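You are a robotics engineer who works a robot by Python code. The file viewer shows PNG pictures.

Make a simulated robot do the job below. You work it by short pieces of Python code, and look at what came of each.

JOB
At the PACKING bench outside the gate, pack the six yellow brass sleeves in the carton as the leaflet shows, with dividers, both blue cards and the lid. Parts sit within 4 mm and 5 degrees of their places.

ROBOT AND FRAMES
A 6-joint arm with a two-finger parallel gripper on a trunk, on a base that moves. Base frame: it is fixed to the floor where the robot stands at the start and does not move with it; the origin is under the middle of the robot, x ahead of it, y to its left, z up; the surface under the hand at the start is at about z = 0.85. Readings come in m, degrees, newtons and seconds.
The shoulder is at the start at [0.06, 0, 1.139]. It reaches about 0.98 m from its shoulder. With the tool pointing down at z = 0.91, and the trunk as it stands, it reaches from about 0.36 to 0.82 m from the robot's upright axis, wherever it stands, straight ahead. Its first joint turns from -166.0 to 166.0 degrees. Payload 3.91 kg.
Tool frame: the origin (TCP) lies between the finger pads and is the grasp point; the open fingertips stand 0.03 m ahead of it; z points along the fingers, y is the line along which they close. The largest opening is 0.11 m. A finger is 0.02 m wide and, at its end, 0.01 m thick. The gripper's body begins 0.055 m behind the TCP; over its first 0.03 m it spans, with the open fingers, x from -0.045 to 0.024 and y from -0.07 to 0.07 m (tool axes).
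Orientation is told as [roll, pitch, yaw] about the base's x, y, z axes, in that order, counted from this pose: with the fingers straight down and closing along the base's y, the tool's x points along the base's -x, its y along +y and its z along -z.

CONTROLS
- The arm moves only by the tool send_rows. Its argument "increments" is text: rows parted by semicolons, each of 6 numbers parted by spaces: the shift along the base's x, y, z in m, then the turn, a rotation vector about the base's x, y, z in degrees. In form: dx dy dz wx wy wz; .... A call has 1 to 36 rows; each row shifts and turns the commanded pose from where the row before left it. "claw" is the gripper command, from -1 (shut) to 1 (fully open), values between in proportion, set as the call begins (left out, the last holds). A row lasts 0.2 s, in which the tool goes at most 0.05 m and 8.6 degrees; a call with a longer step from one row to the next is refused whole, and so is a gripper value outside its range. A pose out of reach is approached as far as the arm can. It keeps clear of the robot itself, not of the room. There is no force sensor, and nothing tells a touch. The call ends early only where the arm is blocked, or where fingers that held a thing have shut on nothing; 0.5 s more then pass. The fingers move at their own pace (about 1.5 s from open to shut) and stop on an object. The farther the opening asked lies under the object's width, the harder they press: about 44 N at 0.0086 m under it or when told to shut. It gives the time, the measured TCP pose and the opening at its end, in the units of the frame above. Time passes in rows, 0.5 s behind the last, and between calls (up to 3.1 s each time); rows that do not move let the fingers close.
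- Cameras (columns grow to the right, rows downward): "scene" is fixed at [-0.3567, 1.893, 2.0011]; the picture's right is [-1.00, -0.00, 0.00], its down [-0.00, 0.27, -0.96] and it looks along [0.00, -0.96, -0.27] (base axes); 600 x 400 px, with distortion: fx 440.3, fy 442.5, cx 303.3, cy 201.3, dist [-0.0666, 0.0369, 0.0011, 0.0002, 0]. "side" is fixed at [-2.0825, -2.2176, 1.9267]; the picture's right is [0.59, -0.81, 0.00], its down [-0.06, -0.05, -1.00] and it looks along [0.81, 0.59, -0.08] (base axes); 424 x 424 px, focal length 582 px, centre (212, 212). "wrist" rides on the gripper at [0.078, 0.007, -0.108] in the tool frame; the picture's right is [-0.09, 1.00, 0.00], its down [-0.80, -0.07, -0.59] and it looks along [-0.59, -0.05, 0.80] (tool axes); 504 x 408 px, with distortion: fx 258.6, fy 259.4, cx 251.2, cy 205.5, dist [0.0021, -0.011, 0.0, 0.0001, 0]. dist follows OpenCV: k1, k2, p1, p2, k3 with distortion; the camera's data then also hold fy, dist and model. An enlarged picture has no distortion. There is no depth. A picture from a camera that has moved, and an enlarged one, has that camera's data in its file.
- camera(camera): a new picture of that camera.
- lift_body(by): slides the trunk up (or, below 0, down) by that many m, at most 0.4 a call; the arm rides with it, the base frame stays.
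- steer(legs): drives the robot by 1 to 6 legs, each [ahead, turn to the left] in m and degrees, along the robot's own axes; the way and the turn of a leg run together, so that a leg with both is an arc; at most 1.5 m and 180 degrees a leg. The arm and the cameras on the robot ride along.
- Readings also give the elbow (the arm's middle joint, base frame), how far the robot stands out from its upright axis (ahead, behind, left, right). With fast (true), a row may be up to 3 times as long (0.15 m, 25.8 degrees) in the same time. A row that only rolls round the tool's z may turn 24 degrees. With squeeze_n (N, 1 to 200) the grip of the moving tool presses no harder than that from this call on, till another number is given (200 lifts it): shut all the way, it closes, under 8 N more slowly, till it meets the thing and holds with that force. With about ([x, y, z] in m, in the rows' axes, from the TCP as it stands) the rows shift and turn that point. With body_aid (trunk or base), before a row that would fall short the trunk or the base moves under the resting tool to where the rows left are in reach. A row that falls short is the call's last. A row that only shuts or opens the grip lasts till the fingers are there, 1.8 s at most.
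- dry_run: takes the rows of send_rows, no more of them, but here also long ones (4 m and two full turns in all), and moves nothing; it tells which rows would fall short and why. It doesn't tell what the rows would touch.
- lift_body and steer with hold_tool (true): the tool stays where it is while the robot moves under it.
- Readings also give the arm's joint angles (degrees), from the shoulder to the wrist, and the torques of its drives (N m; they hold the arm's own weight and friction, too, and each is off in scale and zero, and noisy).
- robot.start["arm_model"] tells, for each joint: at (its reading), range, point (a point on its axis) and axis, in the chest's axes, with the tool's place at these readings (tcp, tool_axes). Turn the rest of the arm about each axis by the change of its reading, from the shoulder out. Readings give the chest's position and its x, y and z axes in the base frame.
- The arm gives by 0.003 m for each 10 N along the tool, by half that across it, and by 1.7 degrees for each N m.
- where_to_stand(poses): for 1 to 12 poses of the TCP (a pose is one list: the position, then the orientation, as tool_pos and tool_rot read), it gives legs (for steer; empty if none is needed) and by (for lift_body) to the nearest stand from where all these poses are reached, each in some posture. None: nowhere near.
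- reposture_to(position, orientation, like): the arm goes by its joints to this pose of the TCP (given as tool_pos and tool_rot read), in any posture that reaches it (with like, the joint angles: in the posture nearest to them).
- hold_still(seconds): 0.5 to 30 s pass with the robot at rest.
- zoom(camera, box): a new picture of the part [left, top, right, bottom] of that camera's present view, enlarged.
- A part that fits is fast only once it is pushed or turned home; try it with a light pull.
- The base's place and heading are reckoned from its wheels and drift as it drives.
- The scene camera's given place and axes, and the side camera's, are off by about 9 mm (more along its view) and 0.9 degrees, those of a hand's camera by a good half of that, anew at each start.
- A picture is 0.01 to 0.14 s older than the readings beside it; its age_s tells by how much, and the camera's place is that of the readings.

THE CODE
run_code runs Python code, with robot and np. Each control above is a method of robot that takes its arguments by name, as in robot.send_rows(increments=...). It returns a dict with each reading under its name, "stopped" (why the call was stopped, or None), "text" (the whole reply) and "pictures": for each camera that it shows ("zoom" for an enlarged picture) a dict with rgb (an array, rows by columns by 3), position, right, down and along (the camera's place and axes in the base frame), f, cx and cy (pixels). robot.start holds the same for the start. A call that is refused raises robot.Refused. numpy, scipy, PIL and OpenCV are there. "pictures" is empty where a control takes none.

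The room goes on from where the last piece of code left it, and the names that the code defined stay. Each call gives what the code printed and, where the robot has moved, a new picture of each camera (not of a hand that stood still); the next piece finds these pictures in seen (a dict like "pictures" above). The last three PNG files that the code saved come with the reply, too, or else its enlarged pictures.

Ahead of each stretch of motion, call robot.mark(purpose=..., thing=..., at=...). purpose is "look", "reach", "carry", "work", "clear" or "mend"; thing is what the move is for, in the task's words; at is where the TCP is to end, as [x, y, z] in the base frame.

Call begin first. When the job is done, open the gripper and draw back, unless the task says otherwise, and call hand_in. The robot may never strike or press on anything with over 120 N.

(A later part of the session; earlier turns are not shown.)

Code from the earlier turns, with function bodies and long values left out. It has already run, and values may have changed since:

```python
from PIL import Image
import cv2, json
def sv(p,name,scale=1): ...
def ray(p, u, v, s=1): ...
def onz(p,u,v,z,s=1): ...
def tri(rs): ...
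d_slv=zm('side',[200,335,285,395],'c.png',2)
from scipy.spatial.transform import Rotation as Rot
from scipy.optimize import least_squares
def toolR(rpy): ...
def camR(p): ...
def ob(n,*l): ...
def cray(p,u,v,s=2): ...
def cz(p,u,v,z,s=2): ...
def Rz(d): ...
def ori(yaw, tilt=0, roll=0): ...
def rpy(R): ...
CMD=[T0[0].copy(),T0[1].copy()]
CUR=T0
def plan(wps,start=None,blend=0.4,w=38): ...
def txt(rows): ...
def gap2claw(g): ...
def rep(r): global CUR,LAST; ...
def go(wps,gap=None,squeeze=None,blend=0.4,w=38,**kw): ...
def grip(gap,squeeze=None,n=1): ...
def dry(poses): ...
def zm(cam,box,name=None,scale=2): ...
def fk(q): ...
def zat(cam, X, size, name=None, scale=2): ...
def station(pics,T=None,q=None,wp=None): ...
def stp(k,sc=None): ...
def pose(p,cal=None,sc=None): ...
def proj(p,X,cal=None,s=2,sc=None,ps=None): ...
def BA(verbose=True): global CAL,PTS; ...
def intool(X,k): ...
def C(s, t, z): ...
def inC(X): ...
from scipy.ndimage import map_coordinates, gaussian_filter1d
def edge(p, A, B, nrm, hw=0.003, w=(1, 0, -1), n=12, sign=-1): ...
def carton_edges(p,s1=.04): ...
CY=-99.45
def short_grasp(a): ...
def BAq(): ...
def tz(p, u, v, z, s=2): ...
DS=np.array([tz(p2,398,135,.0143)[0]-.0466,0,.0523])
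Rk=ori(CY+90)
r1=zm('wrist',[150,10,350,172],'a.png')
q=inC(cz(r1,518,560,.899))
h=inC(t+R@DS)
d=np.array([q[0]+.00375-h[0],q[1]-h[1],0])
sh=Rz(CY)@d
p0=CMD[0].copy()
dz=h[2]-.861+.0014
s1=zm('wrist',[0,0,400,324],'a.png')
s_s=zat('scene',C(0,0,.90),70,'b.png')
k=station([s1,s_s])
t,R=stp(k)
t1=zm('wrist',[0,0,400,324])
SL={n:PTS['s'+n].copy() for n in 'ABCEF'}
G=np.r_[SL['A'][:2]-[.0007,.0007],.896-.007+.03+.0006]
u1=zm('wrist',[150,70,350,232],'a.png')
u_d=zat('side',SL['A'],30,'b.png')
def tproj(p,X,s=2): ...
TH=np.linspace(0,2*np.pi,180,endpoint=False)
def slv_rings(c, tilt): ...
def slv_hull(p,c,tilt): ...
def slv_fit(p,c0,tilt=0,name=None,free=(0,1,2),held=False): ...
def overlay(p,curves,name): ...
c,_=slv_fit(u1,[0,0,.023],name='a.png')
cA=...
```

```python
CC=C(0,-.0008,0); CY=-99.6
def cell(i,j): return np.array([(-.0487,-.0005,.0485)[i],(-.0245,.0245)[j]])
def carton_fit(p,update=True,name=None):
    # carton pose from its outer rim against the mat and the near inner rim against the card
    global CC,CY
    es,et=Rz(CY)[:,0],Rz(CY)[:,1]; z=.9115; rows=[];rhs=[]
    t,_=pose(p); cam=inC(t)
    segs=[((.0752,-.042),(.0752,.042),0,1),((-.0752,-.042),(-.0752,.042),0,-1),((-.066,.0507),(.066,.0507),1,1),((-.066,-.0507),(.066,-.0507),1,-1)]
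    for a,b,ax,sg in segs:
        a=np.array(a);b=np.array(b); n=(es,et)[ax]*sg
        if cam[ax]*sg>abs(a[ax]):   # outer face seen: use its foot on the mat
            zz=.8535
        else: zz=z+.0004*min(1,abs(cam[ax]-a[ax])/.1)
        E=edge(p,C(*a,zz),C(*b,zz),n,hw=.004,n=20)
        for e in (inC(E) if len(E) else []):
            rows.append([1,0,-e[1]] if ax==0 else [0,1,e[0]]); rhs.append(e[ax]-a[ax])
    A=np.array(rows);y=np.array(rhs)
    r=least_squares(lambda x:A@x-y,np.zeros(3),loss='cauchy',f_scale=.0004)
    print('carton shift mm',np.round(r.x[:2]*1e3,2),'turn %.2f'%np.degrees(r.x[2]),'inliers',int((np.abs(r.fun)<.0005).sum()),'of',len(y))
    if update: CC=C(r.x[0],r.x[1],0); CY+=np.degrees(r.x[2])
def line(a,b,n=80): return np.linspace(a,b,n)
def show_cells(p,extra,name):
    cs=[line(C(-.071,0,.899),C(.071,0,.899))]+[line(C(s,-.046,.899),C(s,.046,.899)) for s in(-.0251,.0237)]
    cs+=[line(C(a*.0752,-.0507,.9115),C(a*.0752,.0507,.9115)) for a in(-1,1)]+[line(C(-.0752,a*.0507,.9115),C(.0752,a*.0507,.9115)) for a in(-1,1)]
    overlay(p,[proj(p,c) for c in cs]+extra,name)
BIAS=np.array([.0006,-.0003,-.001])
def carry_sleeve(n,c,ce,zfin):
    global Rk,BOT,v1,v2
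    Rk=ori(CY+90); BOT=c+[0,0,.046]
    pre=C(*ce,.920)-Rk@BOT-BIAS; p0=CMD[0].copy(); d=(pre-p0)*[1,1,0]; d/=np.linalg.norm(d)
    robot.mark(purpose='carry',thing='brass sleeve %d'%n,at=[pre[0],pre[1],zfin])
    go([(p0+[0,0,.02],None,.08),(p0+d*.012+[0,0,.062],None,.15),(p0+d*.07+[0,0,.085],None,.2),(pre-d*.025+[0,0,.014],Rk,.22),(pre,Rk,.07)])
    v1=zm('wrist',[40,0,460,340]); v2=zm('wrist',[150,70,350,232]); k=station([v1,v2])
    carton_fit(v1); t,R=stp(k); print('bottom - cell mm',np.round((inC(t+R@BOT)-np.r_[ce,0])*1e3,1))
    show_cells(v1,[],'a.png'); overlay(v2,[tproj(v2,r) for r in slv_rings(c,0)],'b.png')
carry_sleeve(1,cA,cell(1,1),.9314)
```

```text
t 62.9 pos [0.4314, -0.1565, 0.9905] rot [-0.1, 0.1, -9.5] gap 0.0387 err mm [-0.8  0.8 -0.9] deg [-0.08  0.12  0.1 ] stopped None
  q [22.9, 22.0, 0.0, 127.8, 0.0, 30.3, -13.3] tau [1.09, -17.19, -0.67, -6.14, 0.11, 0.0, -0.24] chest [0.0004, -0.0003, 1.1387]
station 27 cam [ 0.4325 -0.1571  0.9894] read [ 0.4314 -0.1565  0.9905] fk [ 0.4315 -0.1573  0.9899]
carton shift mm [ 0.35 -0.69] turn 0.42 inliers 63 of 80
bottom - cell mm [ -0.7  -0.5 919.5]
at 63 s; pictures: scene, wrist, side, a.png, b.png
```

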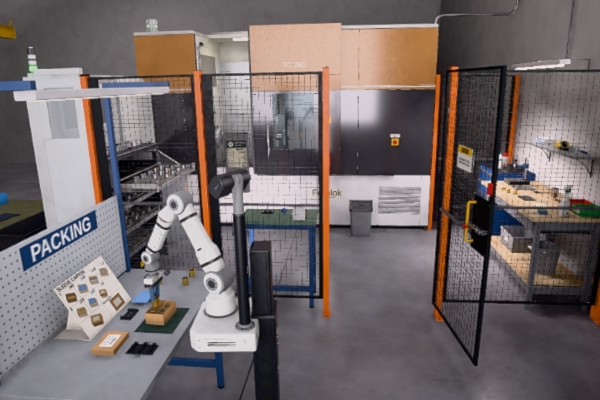

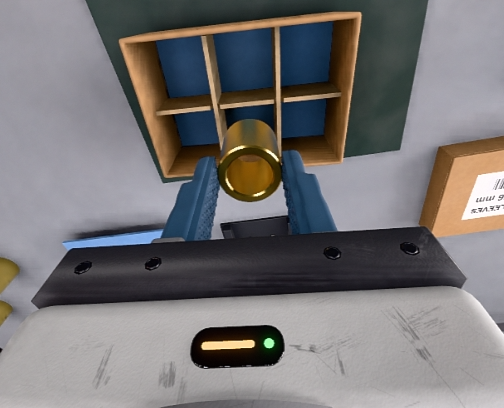

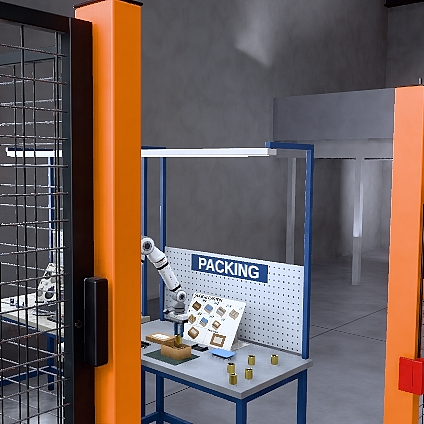

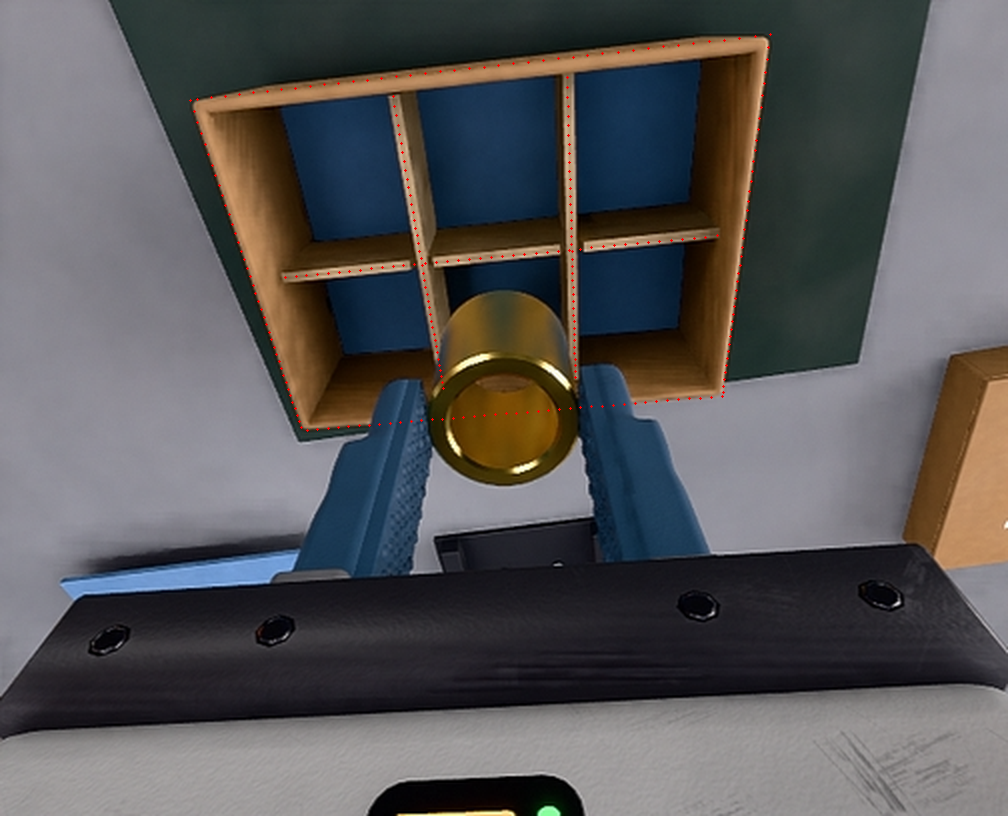

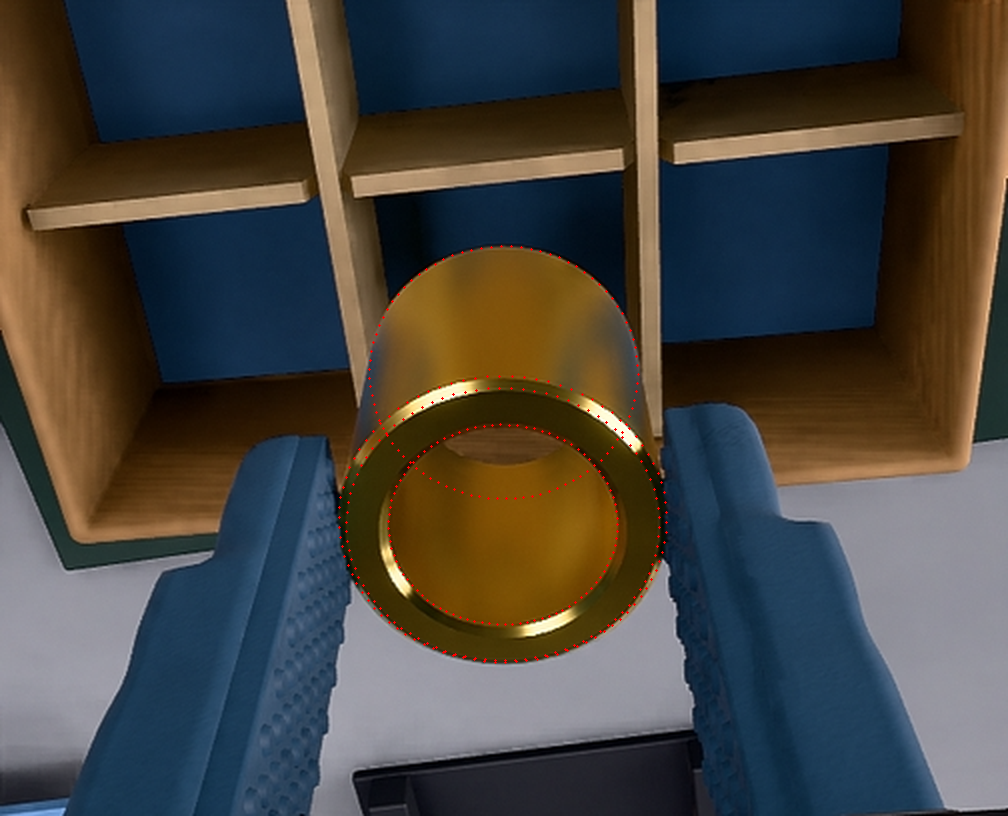

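```python
def lower_sleeve(ce,zb):
    t,R=stp(v1['st']); h=inC(t+R@BOT); sh=Rz(CY)@np.r_[ce-h[:2],0]; assert np.abs(sh).max()<.004
    p0=CMD[0].copy(); dz=h[2]-zb
    go([(p0+sh-[0,0,.006],None,.04),(p0+sh-[0,0,dz-.005],None,.06),(p0+sh-[0,0,dz],None,.025)])
def reach_sleeve(n,key,yaw=-45,off=(.0002,-.0016)):
    global u1,cH
    G=np.r_[SL[key][:2]+off,.9185]; p0=CMD[0].copy(); d=(G-p0)*[1,1,0]; d/=np.linalg.norm(d)
    robot.mark(purpose='reach',thing='brass sleeve %d'%n,at=G.tolist())
    go([(np.r_[p0[:2],.956],None,.09),(np.r_[(p0+d*.025)[:2],.972],None,.15),(G-d*.018+[0,0,.05],ori(yaw+3),.24),(G+[0,0,.025],ori(yaw),.12),(G,None,.06)],gap=.056)
    u1=zm('wrist',[150,70,350,232]); station([u1]); cH,_=slv_fit(u1,[0,0,.0233],name='b.png')
lower_sleeve(cell(1,1),.8608)
w1=zm('wrist',[40,0,460,340],'a.png'); k=station([w1]); t,R=stp(k); print(inC(t+R@BOT))
assert (CUR[0]-CMD[0])[2]<.002 and not LAST['stopped']
robot.mark(purpose='clear',thing='brass sleeve 1',at=(CMD[0]+[0,0,.03]).tolist())
grip(.056)
reach_sleeve(2,'B')
zat('scene',C(0,0,.90),70,'c.png');
```

```text
t 64.9 pos [0.4328, -0.1584, 0.9316] rot [-0.1, 0.1, -9.5] gap 0.0387 err mm [ 0.2 -0.4 -1.1] deg [-0.08  0.12  0.1 ] stopped None
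  q [23.0, 30.1, 0.0, 128.1, 0.1, 21.9, -13.4] tau [0.46, -18.9, -0.77, -4.9, 0.03, 0.02, -0.18] chest [0.0003, -0.0004, 1.1387]
station 28 cam [ 0.4339 -0.1587  0.9325] read [ 0.4328 -0.1584  0.9316] fk [ 0.4333 -0.1587  0.9315]
[0.0002 0.0257 0.8615]
t 65.4 pos [0.433, -0.1584, 0.9315] rot [-0.1, 0.1, -9.5] gap 0.0558 err mm [ 0.4 -0.4 -1.2] deg [-0.08  0.12  0.1 ] stopped None
  q [23.0, 30.1, 0.0, 128.1, 0.0, 21.9, -13.4] tau [0.68, -17.78, -0.74, -4.48, 0.04, -0.03, -0.19] chest [0.0001, -0.0003, 1.1387]
t 69.1 pos [0.3854, -0.5502, 0.9172] rot [-0.3, 0.0, -45.1] gap 0.0558 err mm [ 1.2  0.8 -1.3] deg [-0.21  0.21 -0.1 ] stopped None
  q [59.4, 53.2, 0.0, 80.0, -0.4, 46.6, -14.0] tau [0.78, -26.26, -0.89, -7.36, 0.0, -0.05, -0.23] chest [0.0002, -0.0005, 1.1387]
station 29 cam [ 0.3845 -0.5491  0.9181] read [ 0.3854 -0.5502  0.9172] fk [ 0.3845 -0.5511  0.9176]
sleeve in tool mm [-0.3  0.7 23. ] tilt 0.0 median res px 0.35
at 69 s; pictures: scene, wrist, side, a.png, b.png, c.png
```

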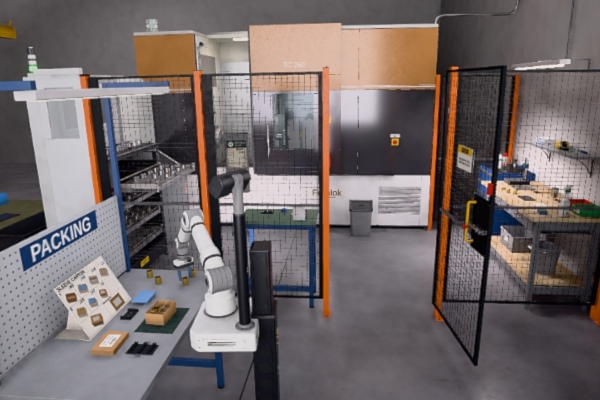

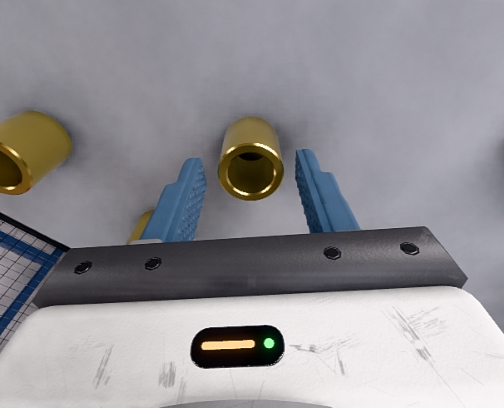

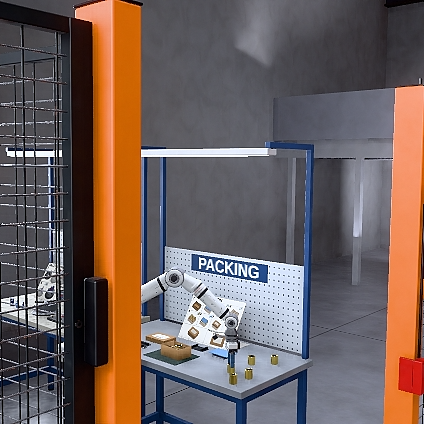

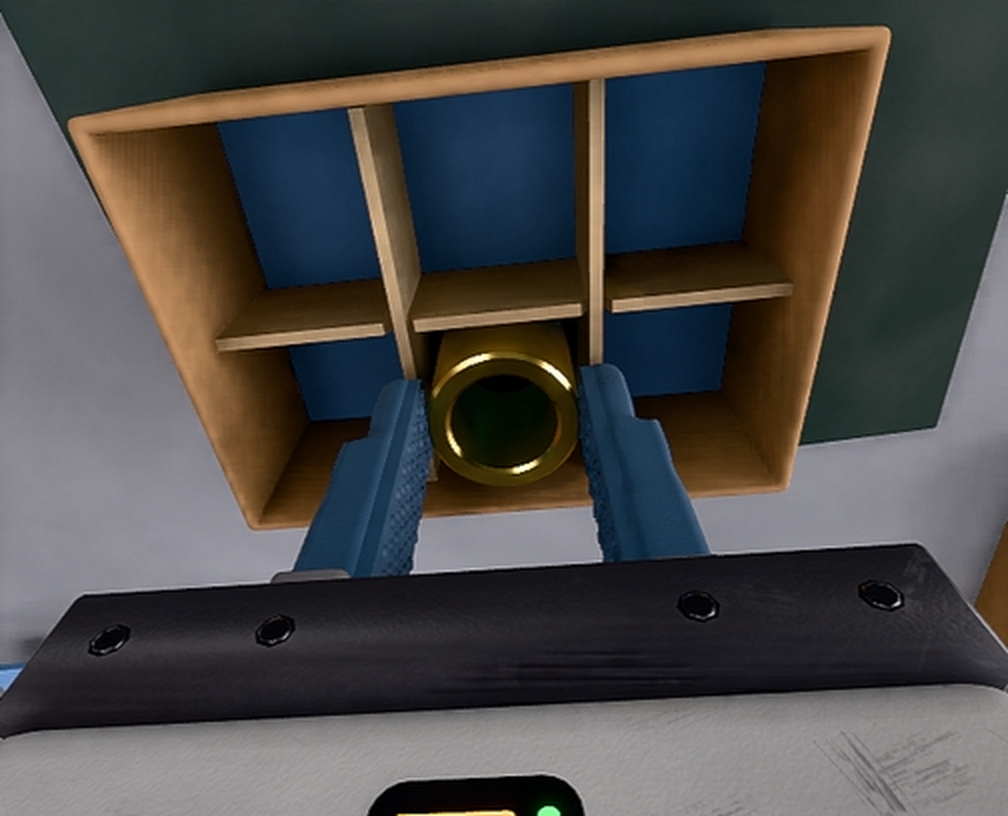

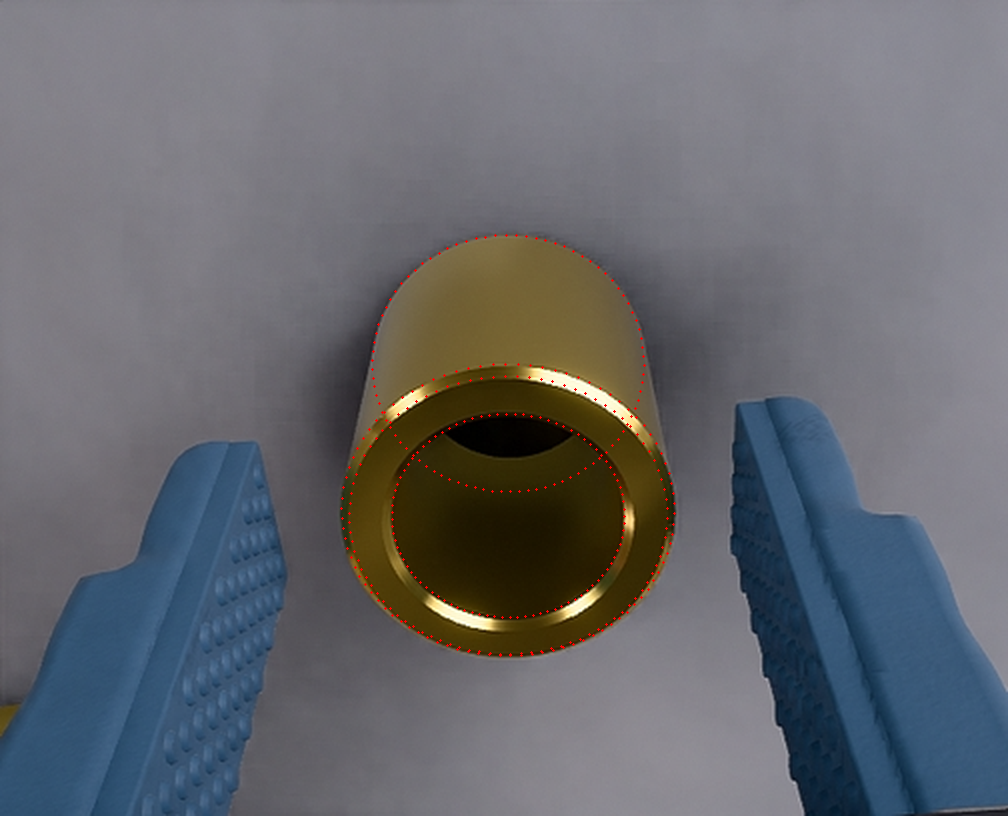

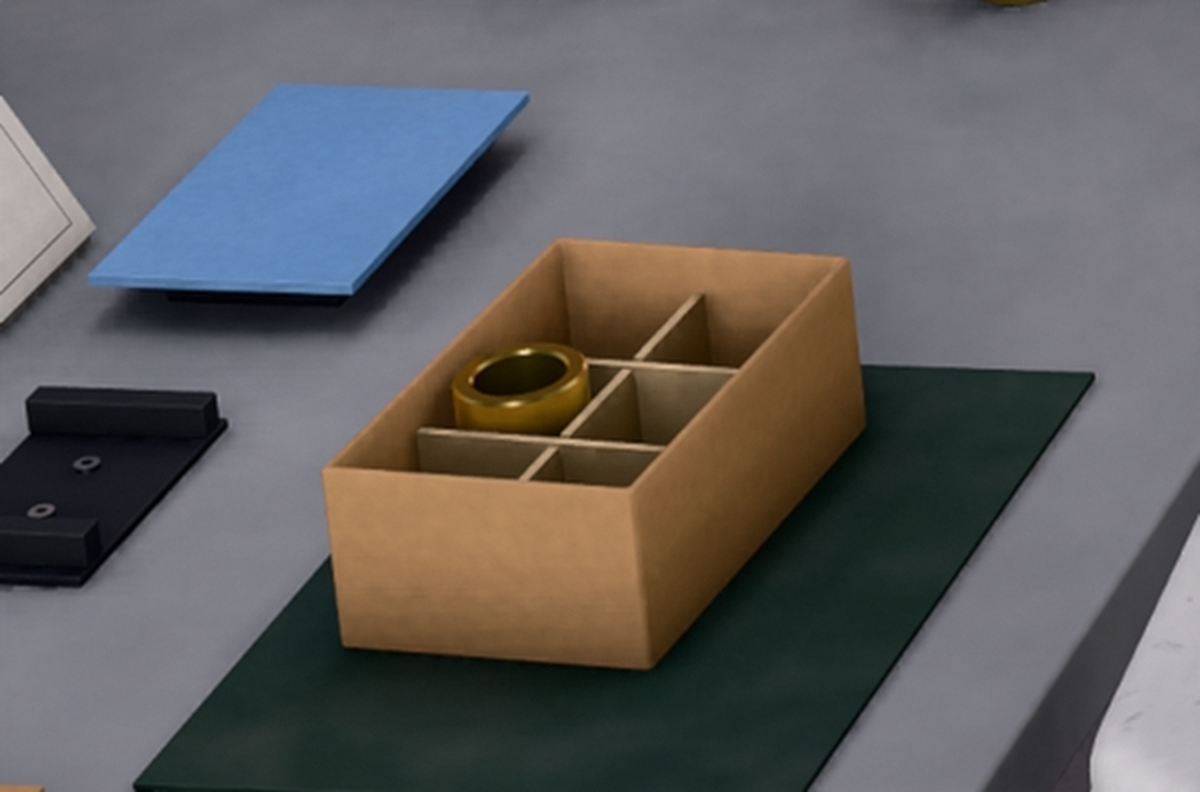

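```python
def take_sleeve():
    global cH
    assert abs(cH[1])<.0025 and abs(cH[0])<.004 and .021<cH[2]<.0248,cH
    grip(0,squeeze=40); assert .037<LAST['finger_gap']<.0405
    u2=zm('wrist',[150,70,350,232]); station([u2]); cH,_=slv_fit(u2,cH*[1,0,1])
take_sleeve()
BIAS=np.array([.0003,-.0002,-.001])
carry_sleeve(2,cH,cell(1,0),.931)
```

```text
t 70.1 pos [0.3854, -0.5501, 0.9173] rot [-0.2, 0.1, -45.1] gap 0.0393 err mm [ 1.2  0.9 -1.2] deg [-0.07  0.21 -0.1 ] stopped None
  q [59.5, 53.3, 0.0, 79.8, -0.2, 47.0, -14.1] tau [0.3, -25.87, -0.7, -7.34, -0.05, 0.08, -0.16] chest [0.0001, -0.0002, 1.1387]
station 30 cam [ 0.3842 -0.5502  0.9179] read [ 0.3854 -0.5501  0.9173] fk [ 0.3838 -0.5511  0.9175]
sleeve in tool mm [-0.5 -0.2 23.1] tilt 0.0 median res px 0.33
t 73.6 pos [0.384, -0.1482, 0.9898] rot [-0.2, 0.0, -9.4] gap 0.0393 err mm [-1.1  1.7 -0.3] deg [-0.2   0.03 -0.22] stopped None
  q [24.6, 17.7, 0.0, 135.9, -0.4, 26.4, -15.0] tau [0.75, -14.56, -0.61, -5.52, 0.1, -0.13, -0.24] chest [0.0002, -0.0003, 1.1387]
station 31 cam [ 0.3857 -0.1481  0.9891] read [ 0.384  -0.1482  0.9898] fk [ 0.3834 -0.1492  0.9889]
carton shift mm [-0.48  0.55] turn -0.06 inliers 68 of 80
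bottom - cell mm [ -0.7  -1.9 920.1]
at 74 s; pictures: scene, wrist, side, a.png, b.png
```

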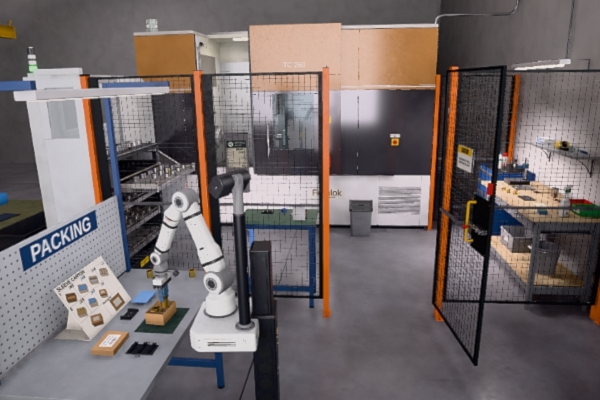

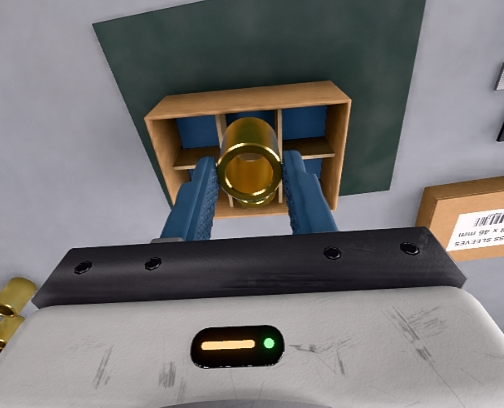

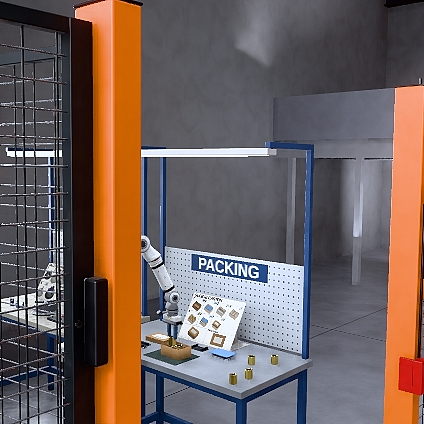

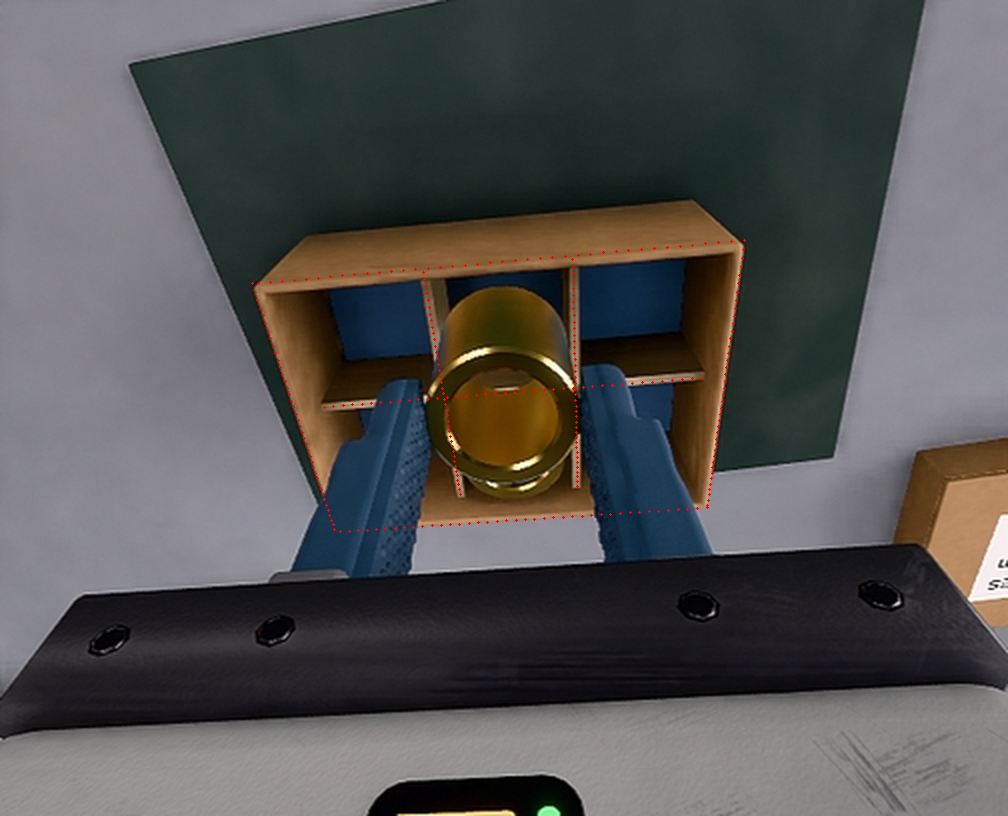

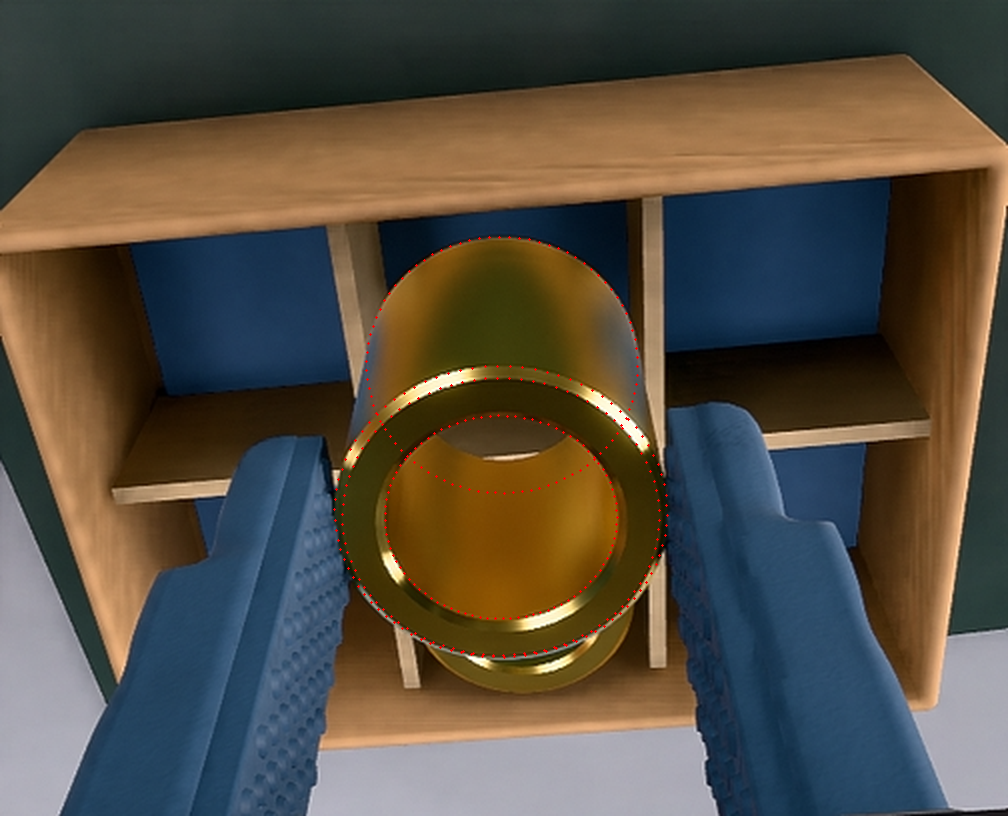

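```python
DR=np.array([.0006,.0008])
lower_sleeve(cell(1,0)-DR,.8612)
def check_down():
    global w1
    w1=zm('wrist',[40,0,460,340],'a.png'); k=station([w1]); carton_fit(w1); t,R=stp(k); print('bottom',inC(t+R@BOT))
    assert (CUR[0]-CMD[0])[2]<.0022 and not LAST['stopped']
check_down()
robot.mark(purpose='clear',thing='brass sleeve 2',at=(CMD[0]+[0,0,.03]).tolist())
grip(.056)
reach_sleeve(3,'D',yaw=-50,off=(.0003,-.0016))
zat('scene',C(0,0,.90),70,'c.png');
```

```text
t 75.6 pos [0.3865, -0.149, 0.9327] rot [-0.2, 0.0, -9.4] gap 0.0393 err mm [0.3 1.1 1.5] deg [-0.2   0.03 -0.22] stopped None
  q [24.4, 26.8, 0.0, 136.1, -0.5, 17.0, -14.6] tau [0.23, -15.81, -0.75, -4.26, 0.02, -0.14, -0.22] chest [0.0001, -0.0003, 1.1387]
station 32 cam [ 0.387  -0.1483  0.9316] read [ 0.3865 -0.149   0.9327] fk [ 0.3871 -0.1493  0.9314]
carton shift mm [0.17 0.09] turn 0.05 inliers 55 of 80
bottom [-0.0014 -0.0239  0.8627]
t 76.4 pos [0.3867, -0.149, 0.9323] rot [-0.2, 0.0, -9.4] gap 0.0567 err mm [0.5 1.1 1.1] deg [-0.2   0.03 -0.22] stopped None
  q [24.4, 26.9, 0.0, 136.1, -0.5, 17.0, -14.6] tau [0.55, -15.99, -0.82, -3.82, 0.02, -0.05, -0.19] chest [0.0001, -0.0003, 1.1387]
t 80.5 pos [0.2669, -0.6442, 0.9177] rot [0.0, -0.2, -49.9] gap 0.0567 err mm [ 0.7  0.7 -0.8] deg [-0.15 -0.13  0.1 ] stopped None
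  q [72.3, 58.1, 0.0, 69.5, 0.1, 52.2, -22.5] tau [0.4, -27.0, -0.81, -8.08, 0.03, -0.1, -0.16] chest [0.0, -0.0004, 1.1387]
station 33 cam [ 0.2667 -0.6448  0.9174] read [ 0.2669 -0.6442  0.9177] fk [ 0.2659 -0.6447  0.9175]
sleeve in tool mm [ 0.2 -1.1 22.7] tilt 0.0 median res px 0.36
at 81 s; pictures: scene, wrist, side, a.png, b.png, c.png
```

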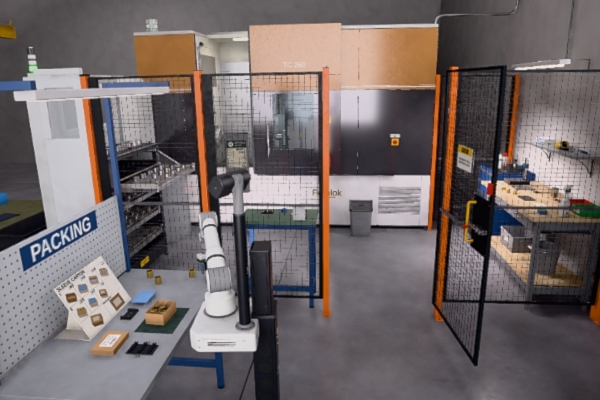

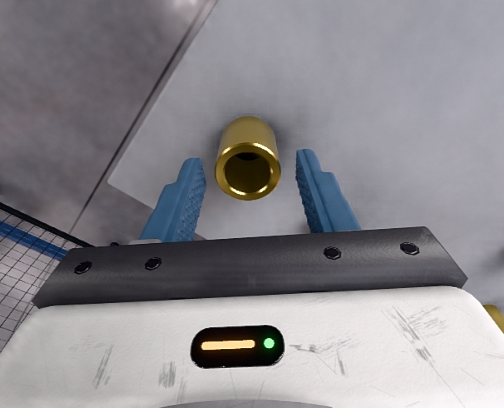

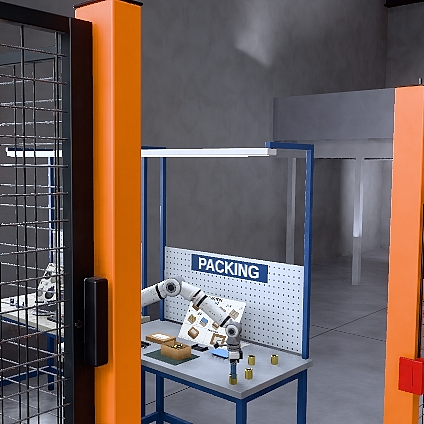

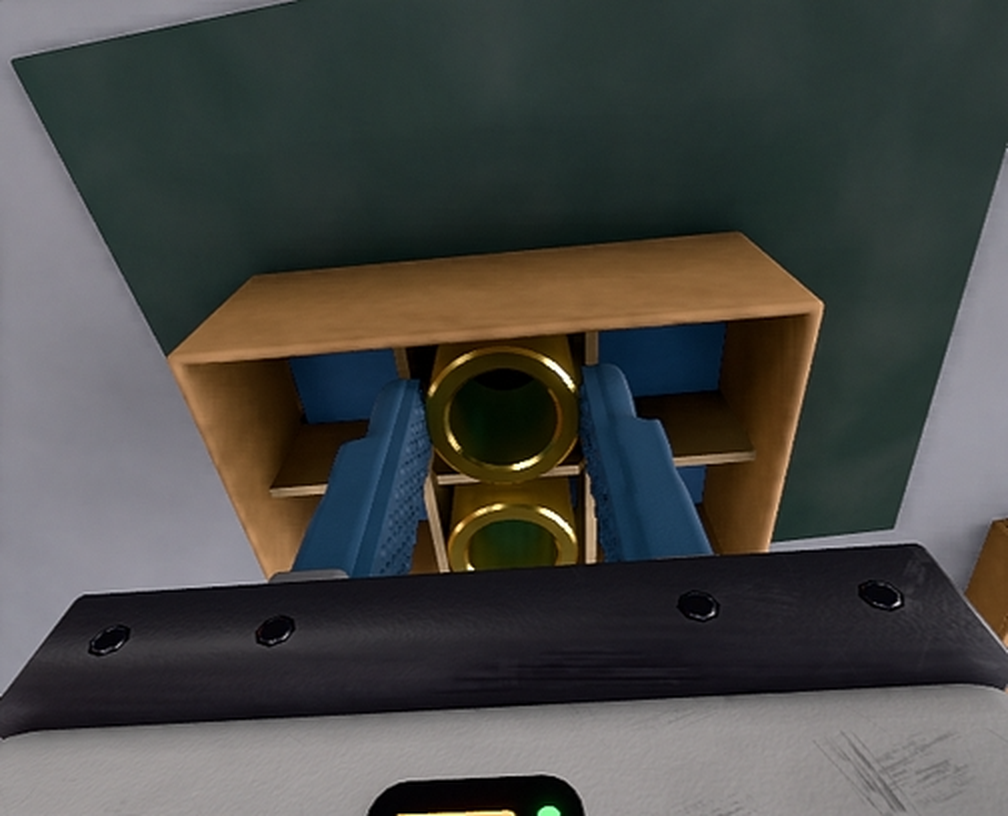

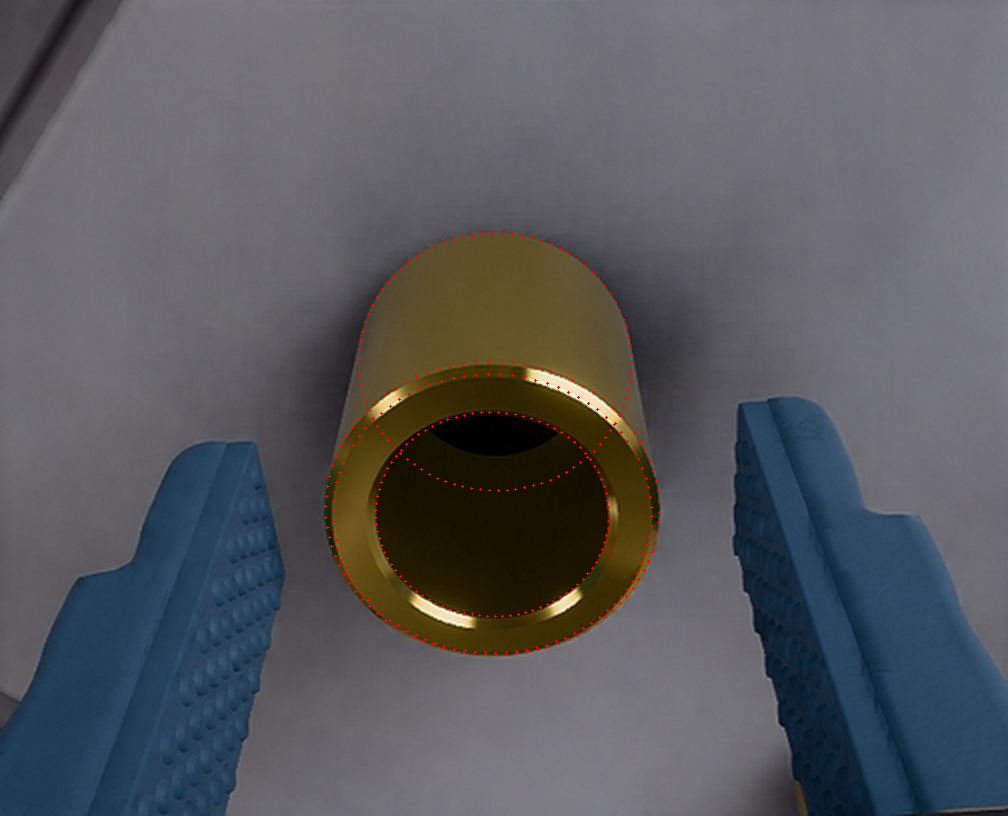

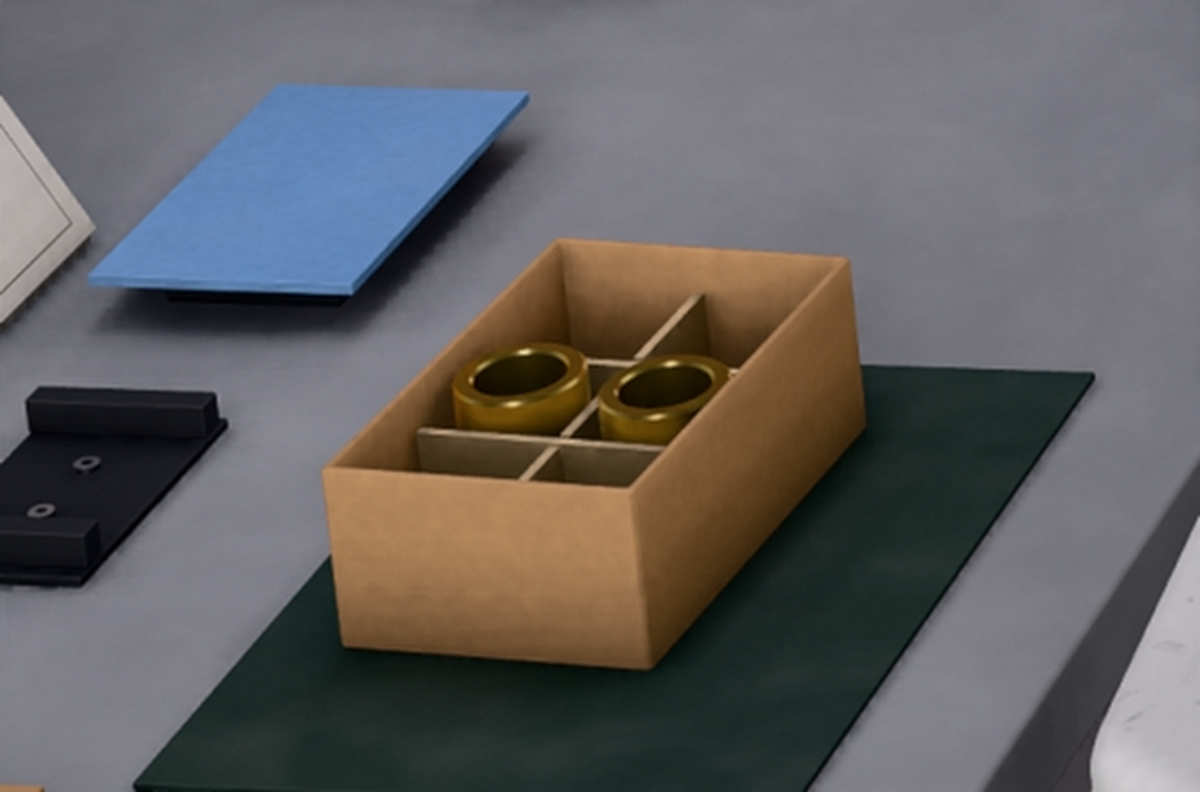

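```python
take_sleeve()
BIAS=np.array([.0002,.0003,-.0005])
carry_sleeve(3,cH,cell(0,0),.944)
```

```text
t 81.8 pos [0.267, -0.644, 0.9174] rot [0.0, -0.2, -49.9] gap 0.0392 err mm [ 0.8  0.9 -1.1] deg [-0.15 -0.13  0.1 ] stopped None
  q [72.3, 58.1, 0.0, 69.5, 0.2, 52.2, -22.5] tau [0.24, -26.93, -0.76, -7.44, -0.05, 0.05, -0.14] chest [0.0, -0.0004, 1.1387]
station 34 cam [ 0.2668 -0.6447  0.9171] read [ 0.267  -0.644   0.9174] fk [ 0.2661 -0.6446  0.9175]
sleeve in tool mm [ 0.5 -0.1 22.5] tilt 0.0 median res px 0.34
t 86.1 pos [0.3937, -0.1022, 0.9884] rot [-0.2, -0.2, -9.4] gap 0.0392 err mm [-0.8  0.5 -0.6] deg [-0.23 -0.17 -0.22] stopped None
  q [16.9, 17.0, 0.0, 137.1, -0.3, 25.7, -7.3] tau [-0.09, -13.92, -0.78, -6.02, 0.1, -0.03, -0.17] chest [0.0002, -0.0004, 1.1387]
station 35 cam [ 0.3947 -0.102   0.9905] read [ 0.3937 -0.1022  0.9884] fk [ 0.3942 -0.1024  0.989 ]
carton shift mm [ 0.   -0.45] turn 0.02 inliers 53 of 80
bottom - cell mm [  0.    0.1 920.8]
at 86 s; pictures: scene, wrist, side, a.png, b.png
```

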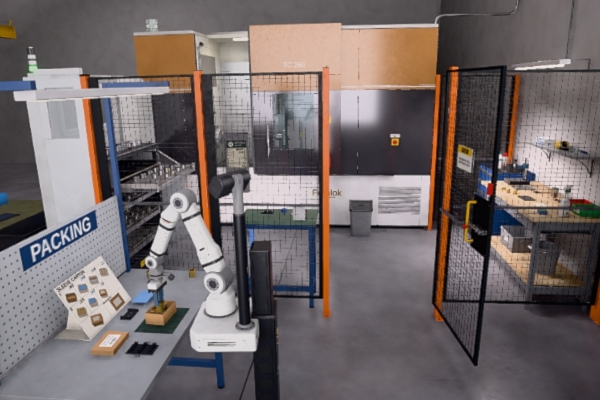

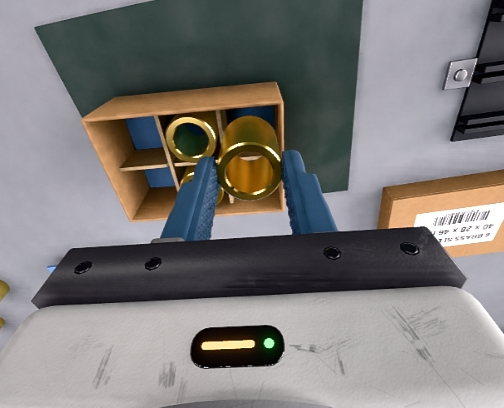

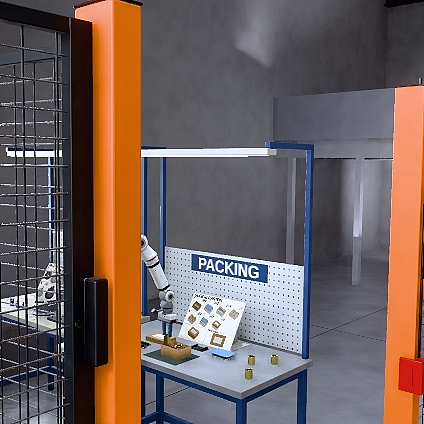

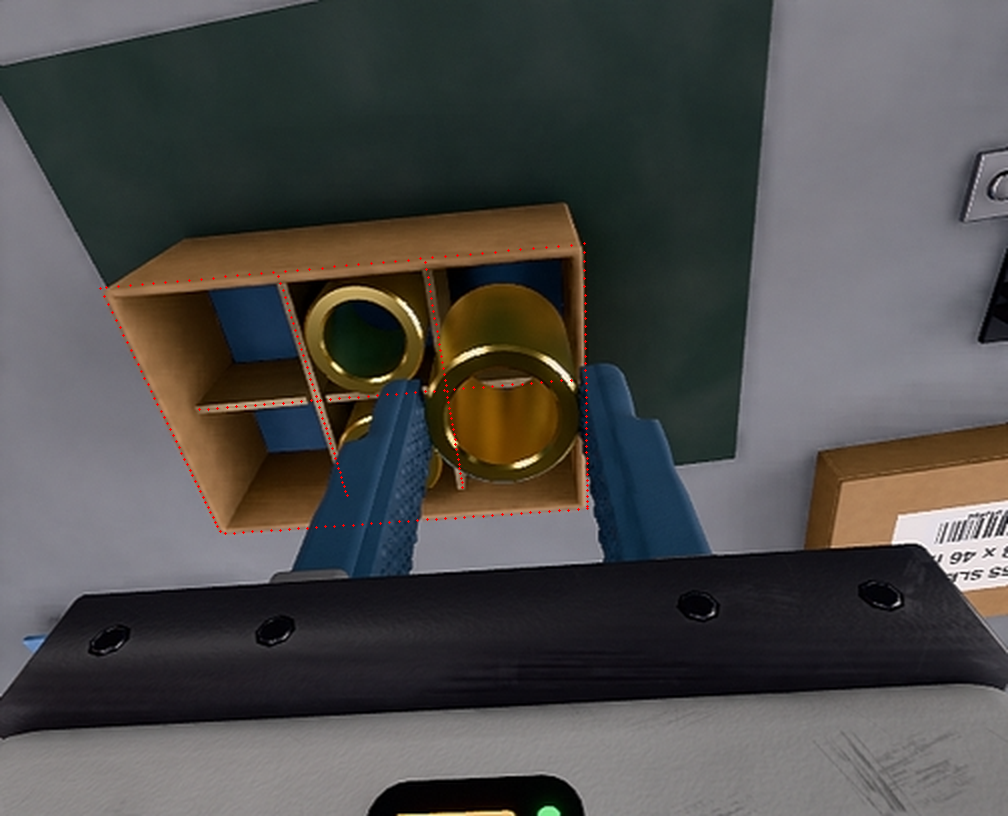

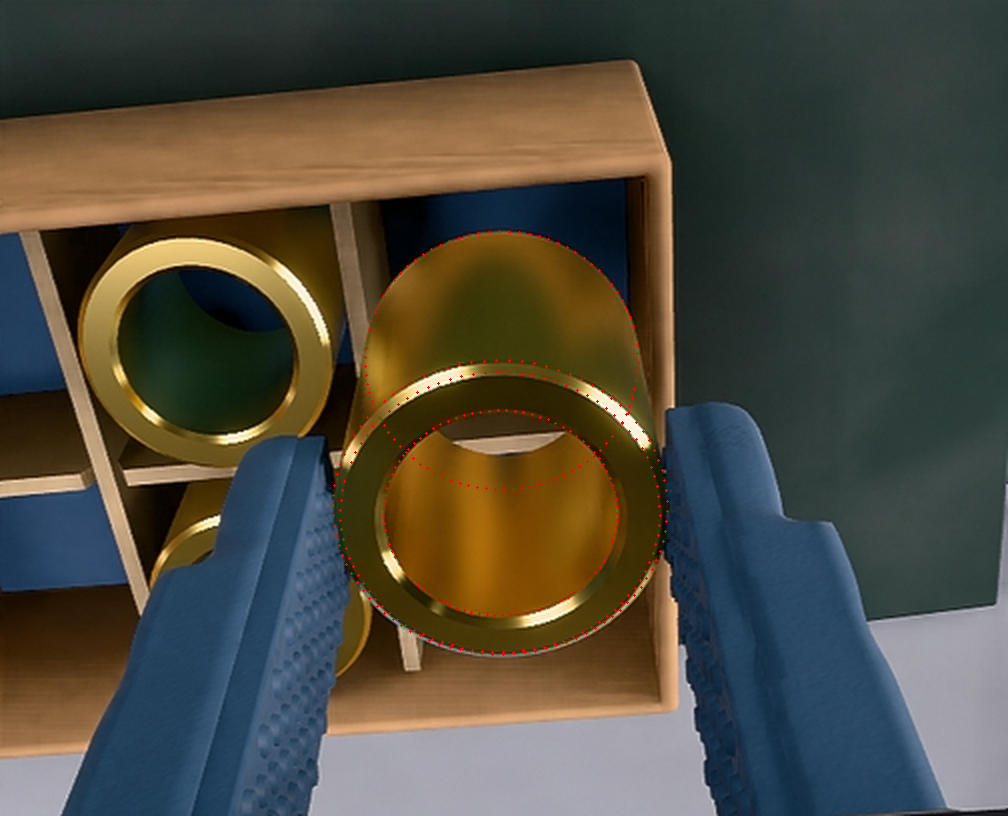

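```python
DR=np.array([.0002,.001])
lower_sleeve(cell(0,0)-DR,.9138+.03-BOT[2])
check_down()
zat('side',C(-.05,0,.915),25,'c.png')
robot.mark(purpose='clear',thing='brass sleeve 3',at=(CMD[0]+[0,0,.03]).tolist())
grip(.056)
w2=zm('wrist',[90,60,350,270],'b.png'); station([w2])
```

```text
t 87.8 pos [0.3928, -0.101, 0.9434] rot [-0.2, -0.2, -9.4] gap 0.0392 err mm [-0.7  1.3 -0.1] deg [-0.23 -0.17 -0.22] stopped None
  q [16.8, 24.1, 0.0, 138.1, -0.4, 17.6, -7.0] tau [0.14, -15.3, -0.61, -4.61, 0.07, -0.05, -0.24] chest [0.0002, -0.0003, 1.1387]
station 36 cam [ 0.393  -0.1003  0.9441] read [ 0.3928 -0.101   0.9434] fk [ 0.3927 -0.1013  0.9429]
carton shift mm [-0.18 -0.05] turn -0.08 inliers 44 of 80
bottom [-0.0495 -0.0259  0.875 ]
t 88.5 pos [0.393, -0.1011, 0.9432] rot [-0.2, -0.2, -9.4] gap 0.0562 err mm [-0.5  1.2 -0.3] deg [-0.23 -0.17 -0.22] stopped None
  q [16.8, 24.2, 0.0, 138.0, -0.4, 17.6, -7.0] tau [0.33, -15.29, -0.74, -3.59, -0.01, -0.07, -0.14] chest [0.0001, -0.0003, 1.1387]
station 37 cam [ 0.3932 -0.1004  0.944 ] read [ 0.393  -0.1011  0.9432] fk [ 0.3933 -0.1014  0.9425]
at 89 s; pictures: scene, wrist, side, a.png, c.png, b.png
```

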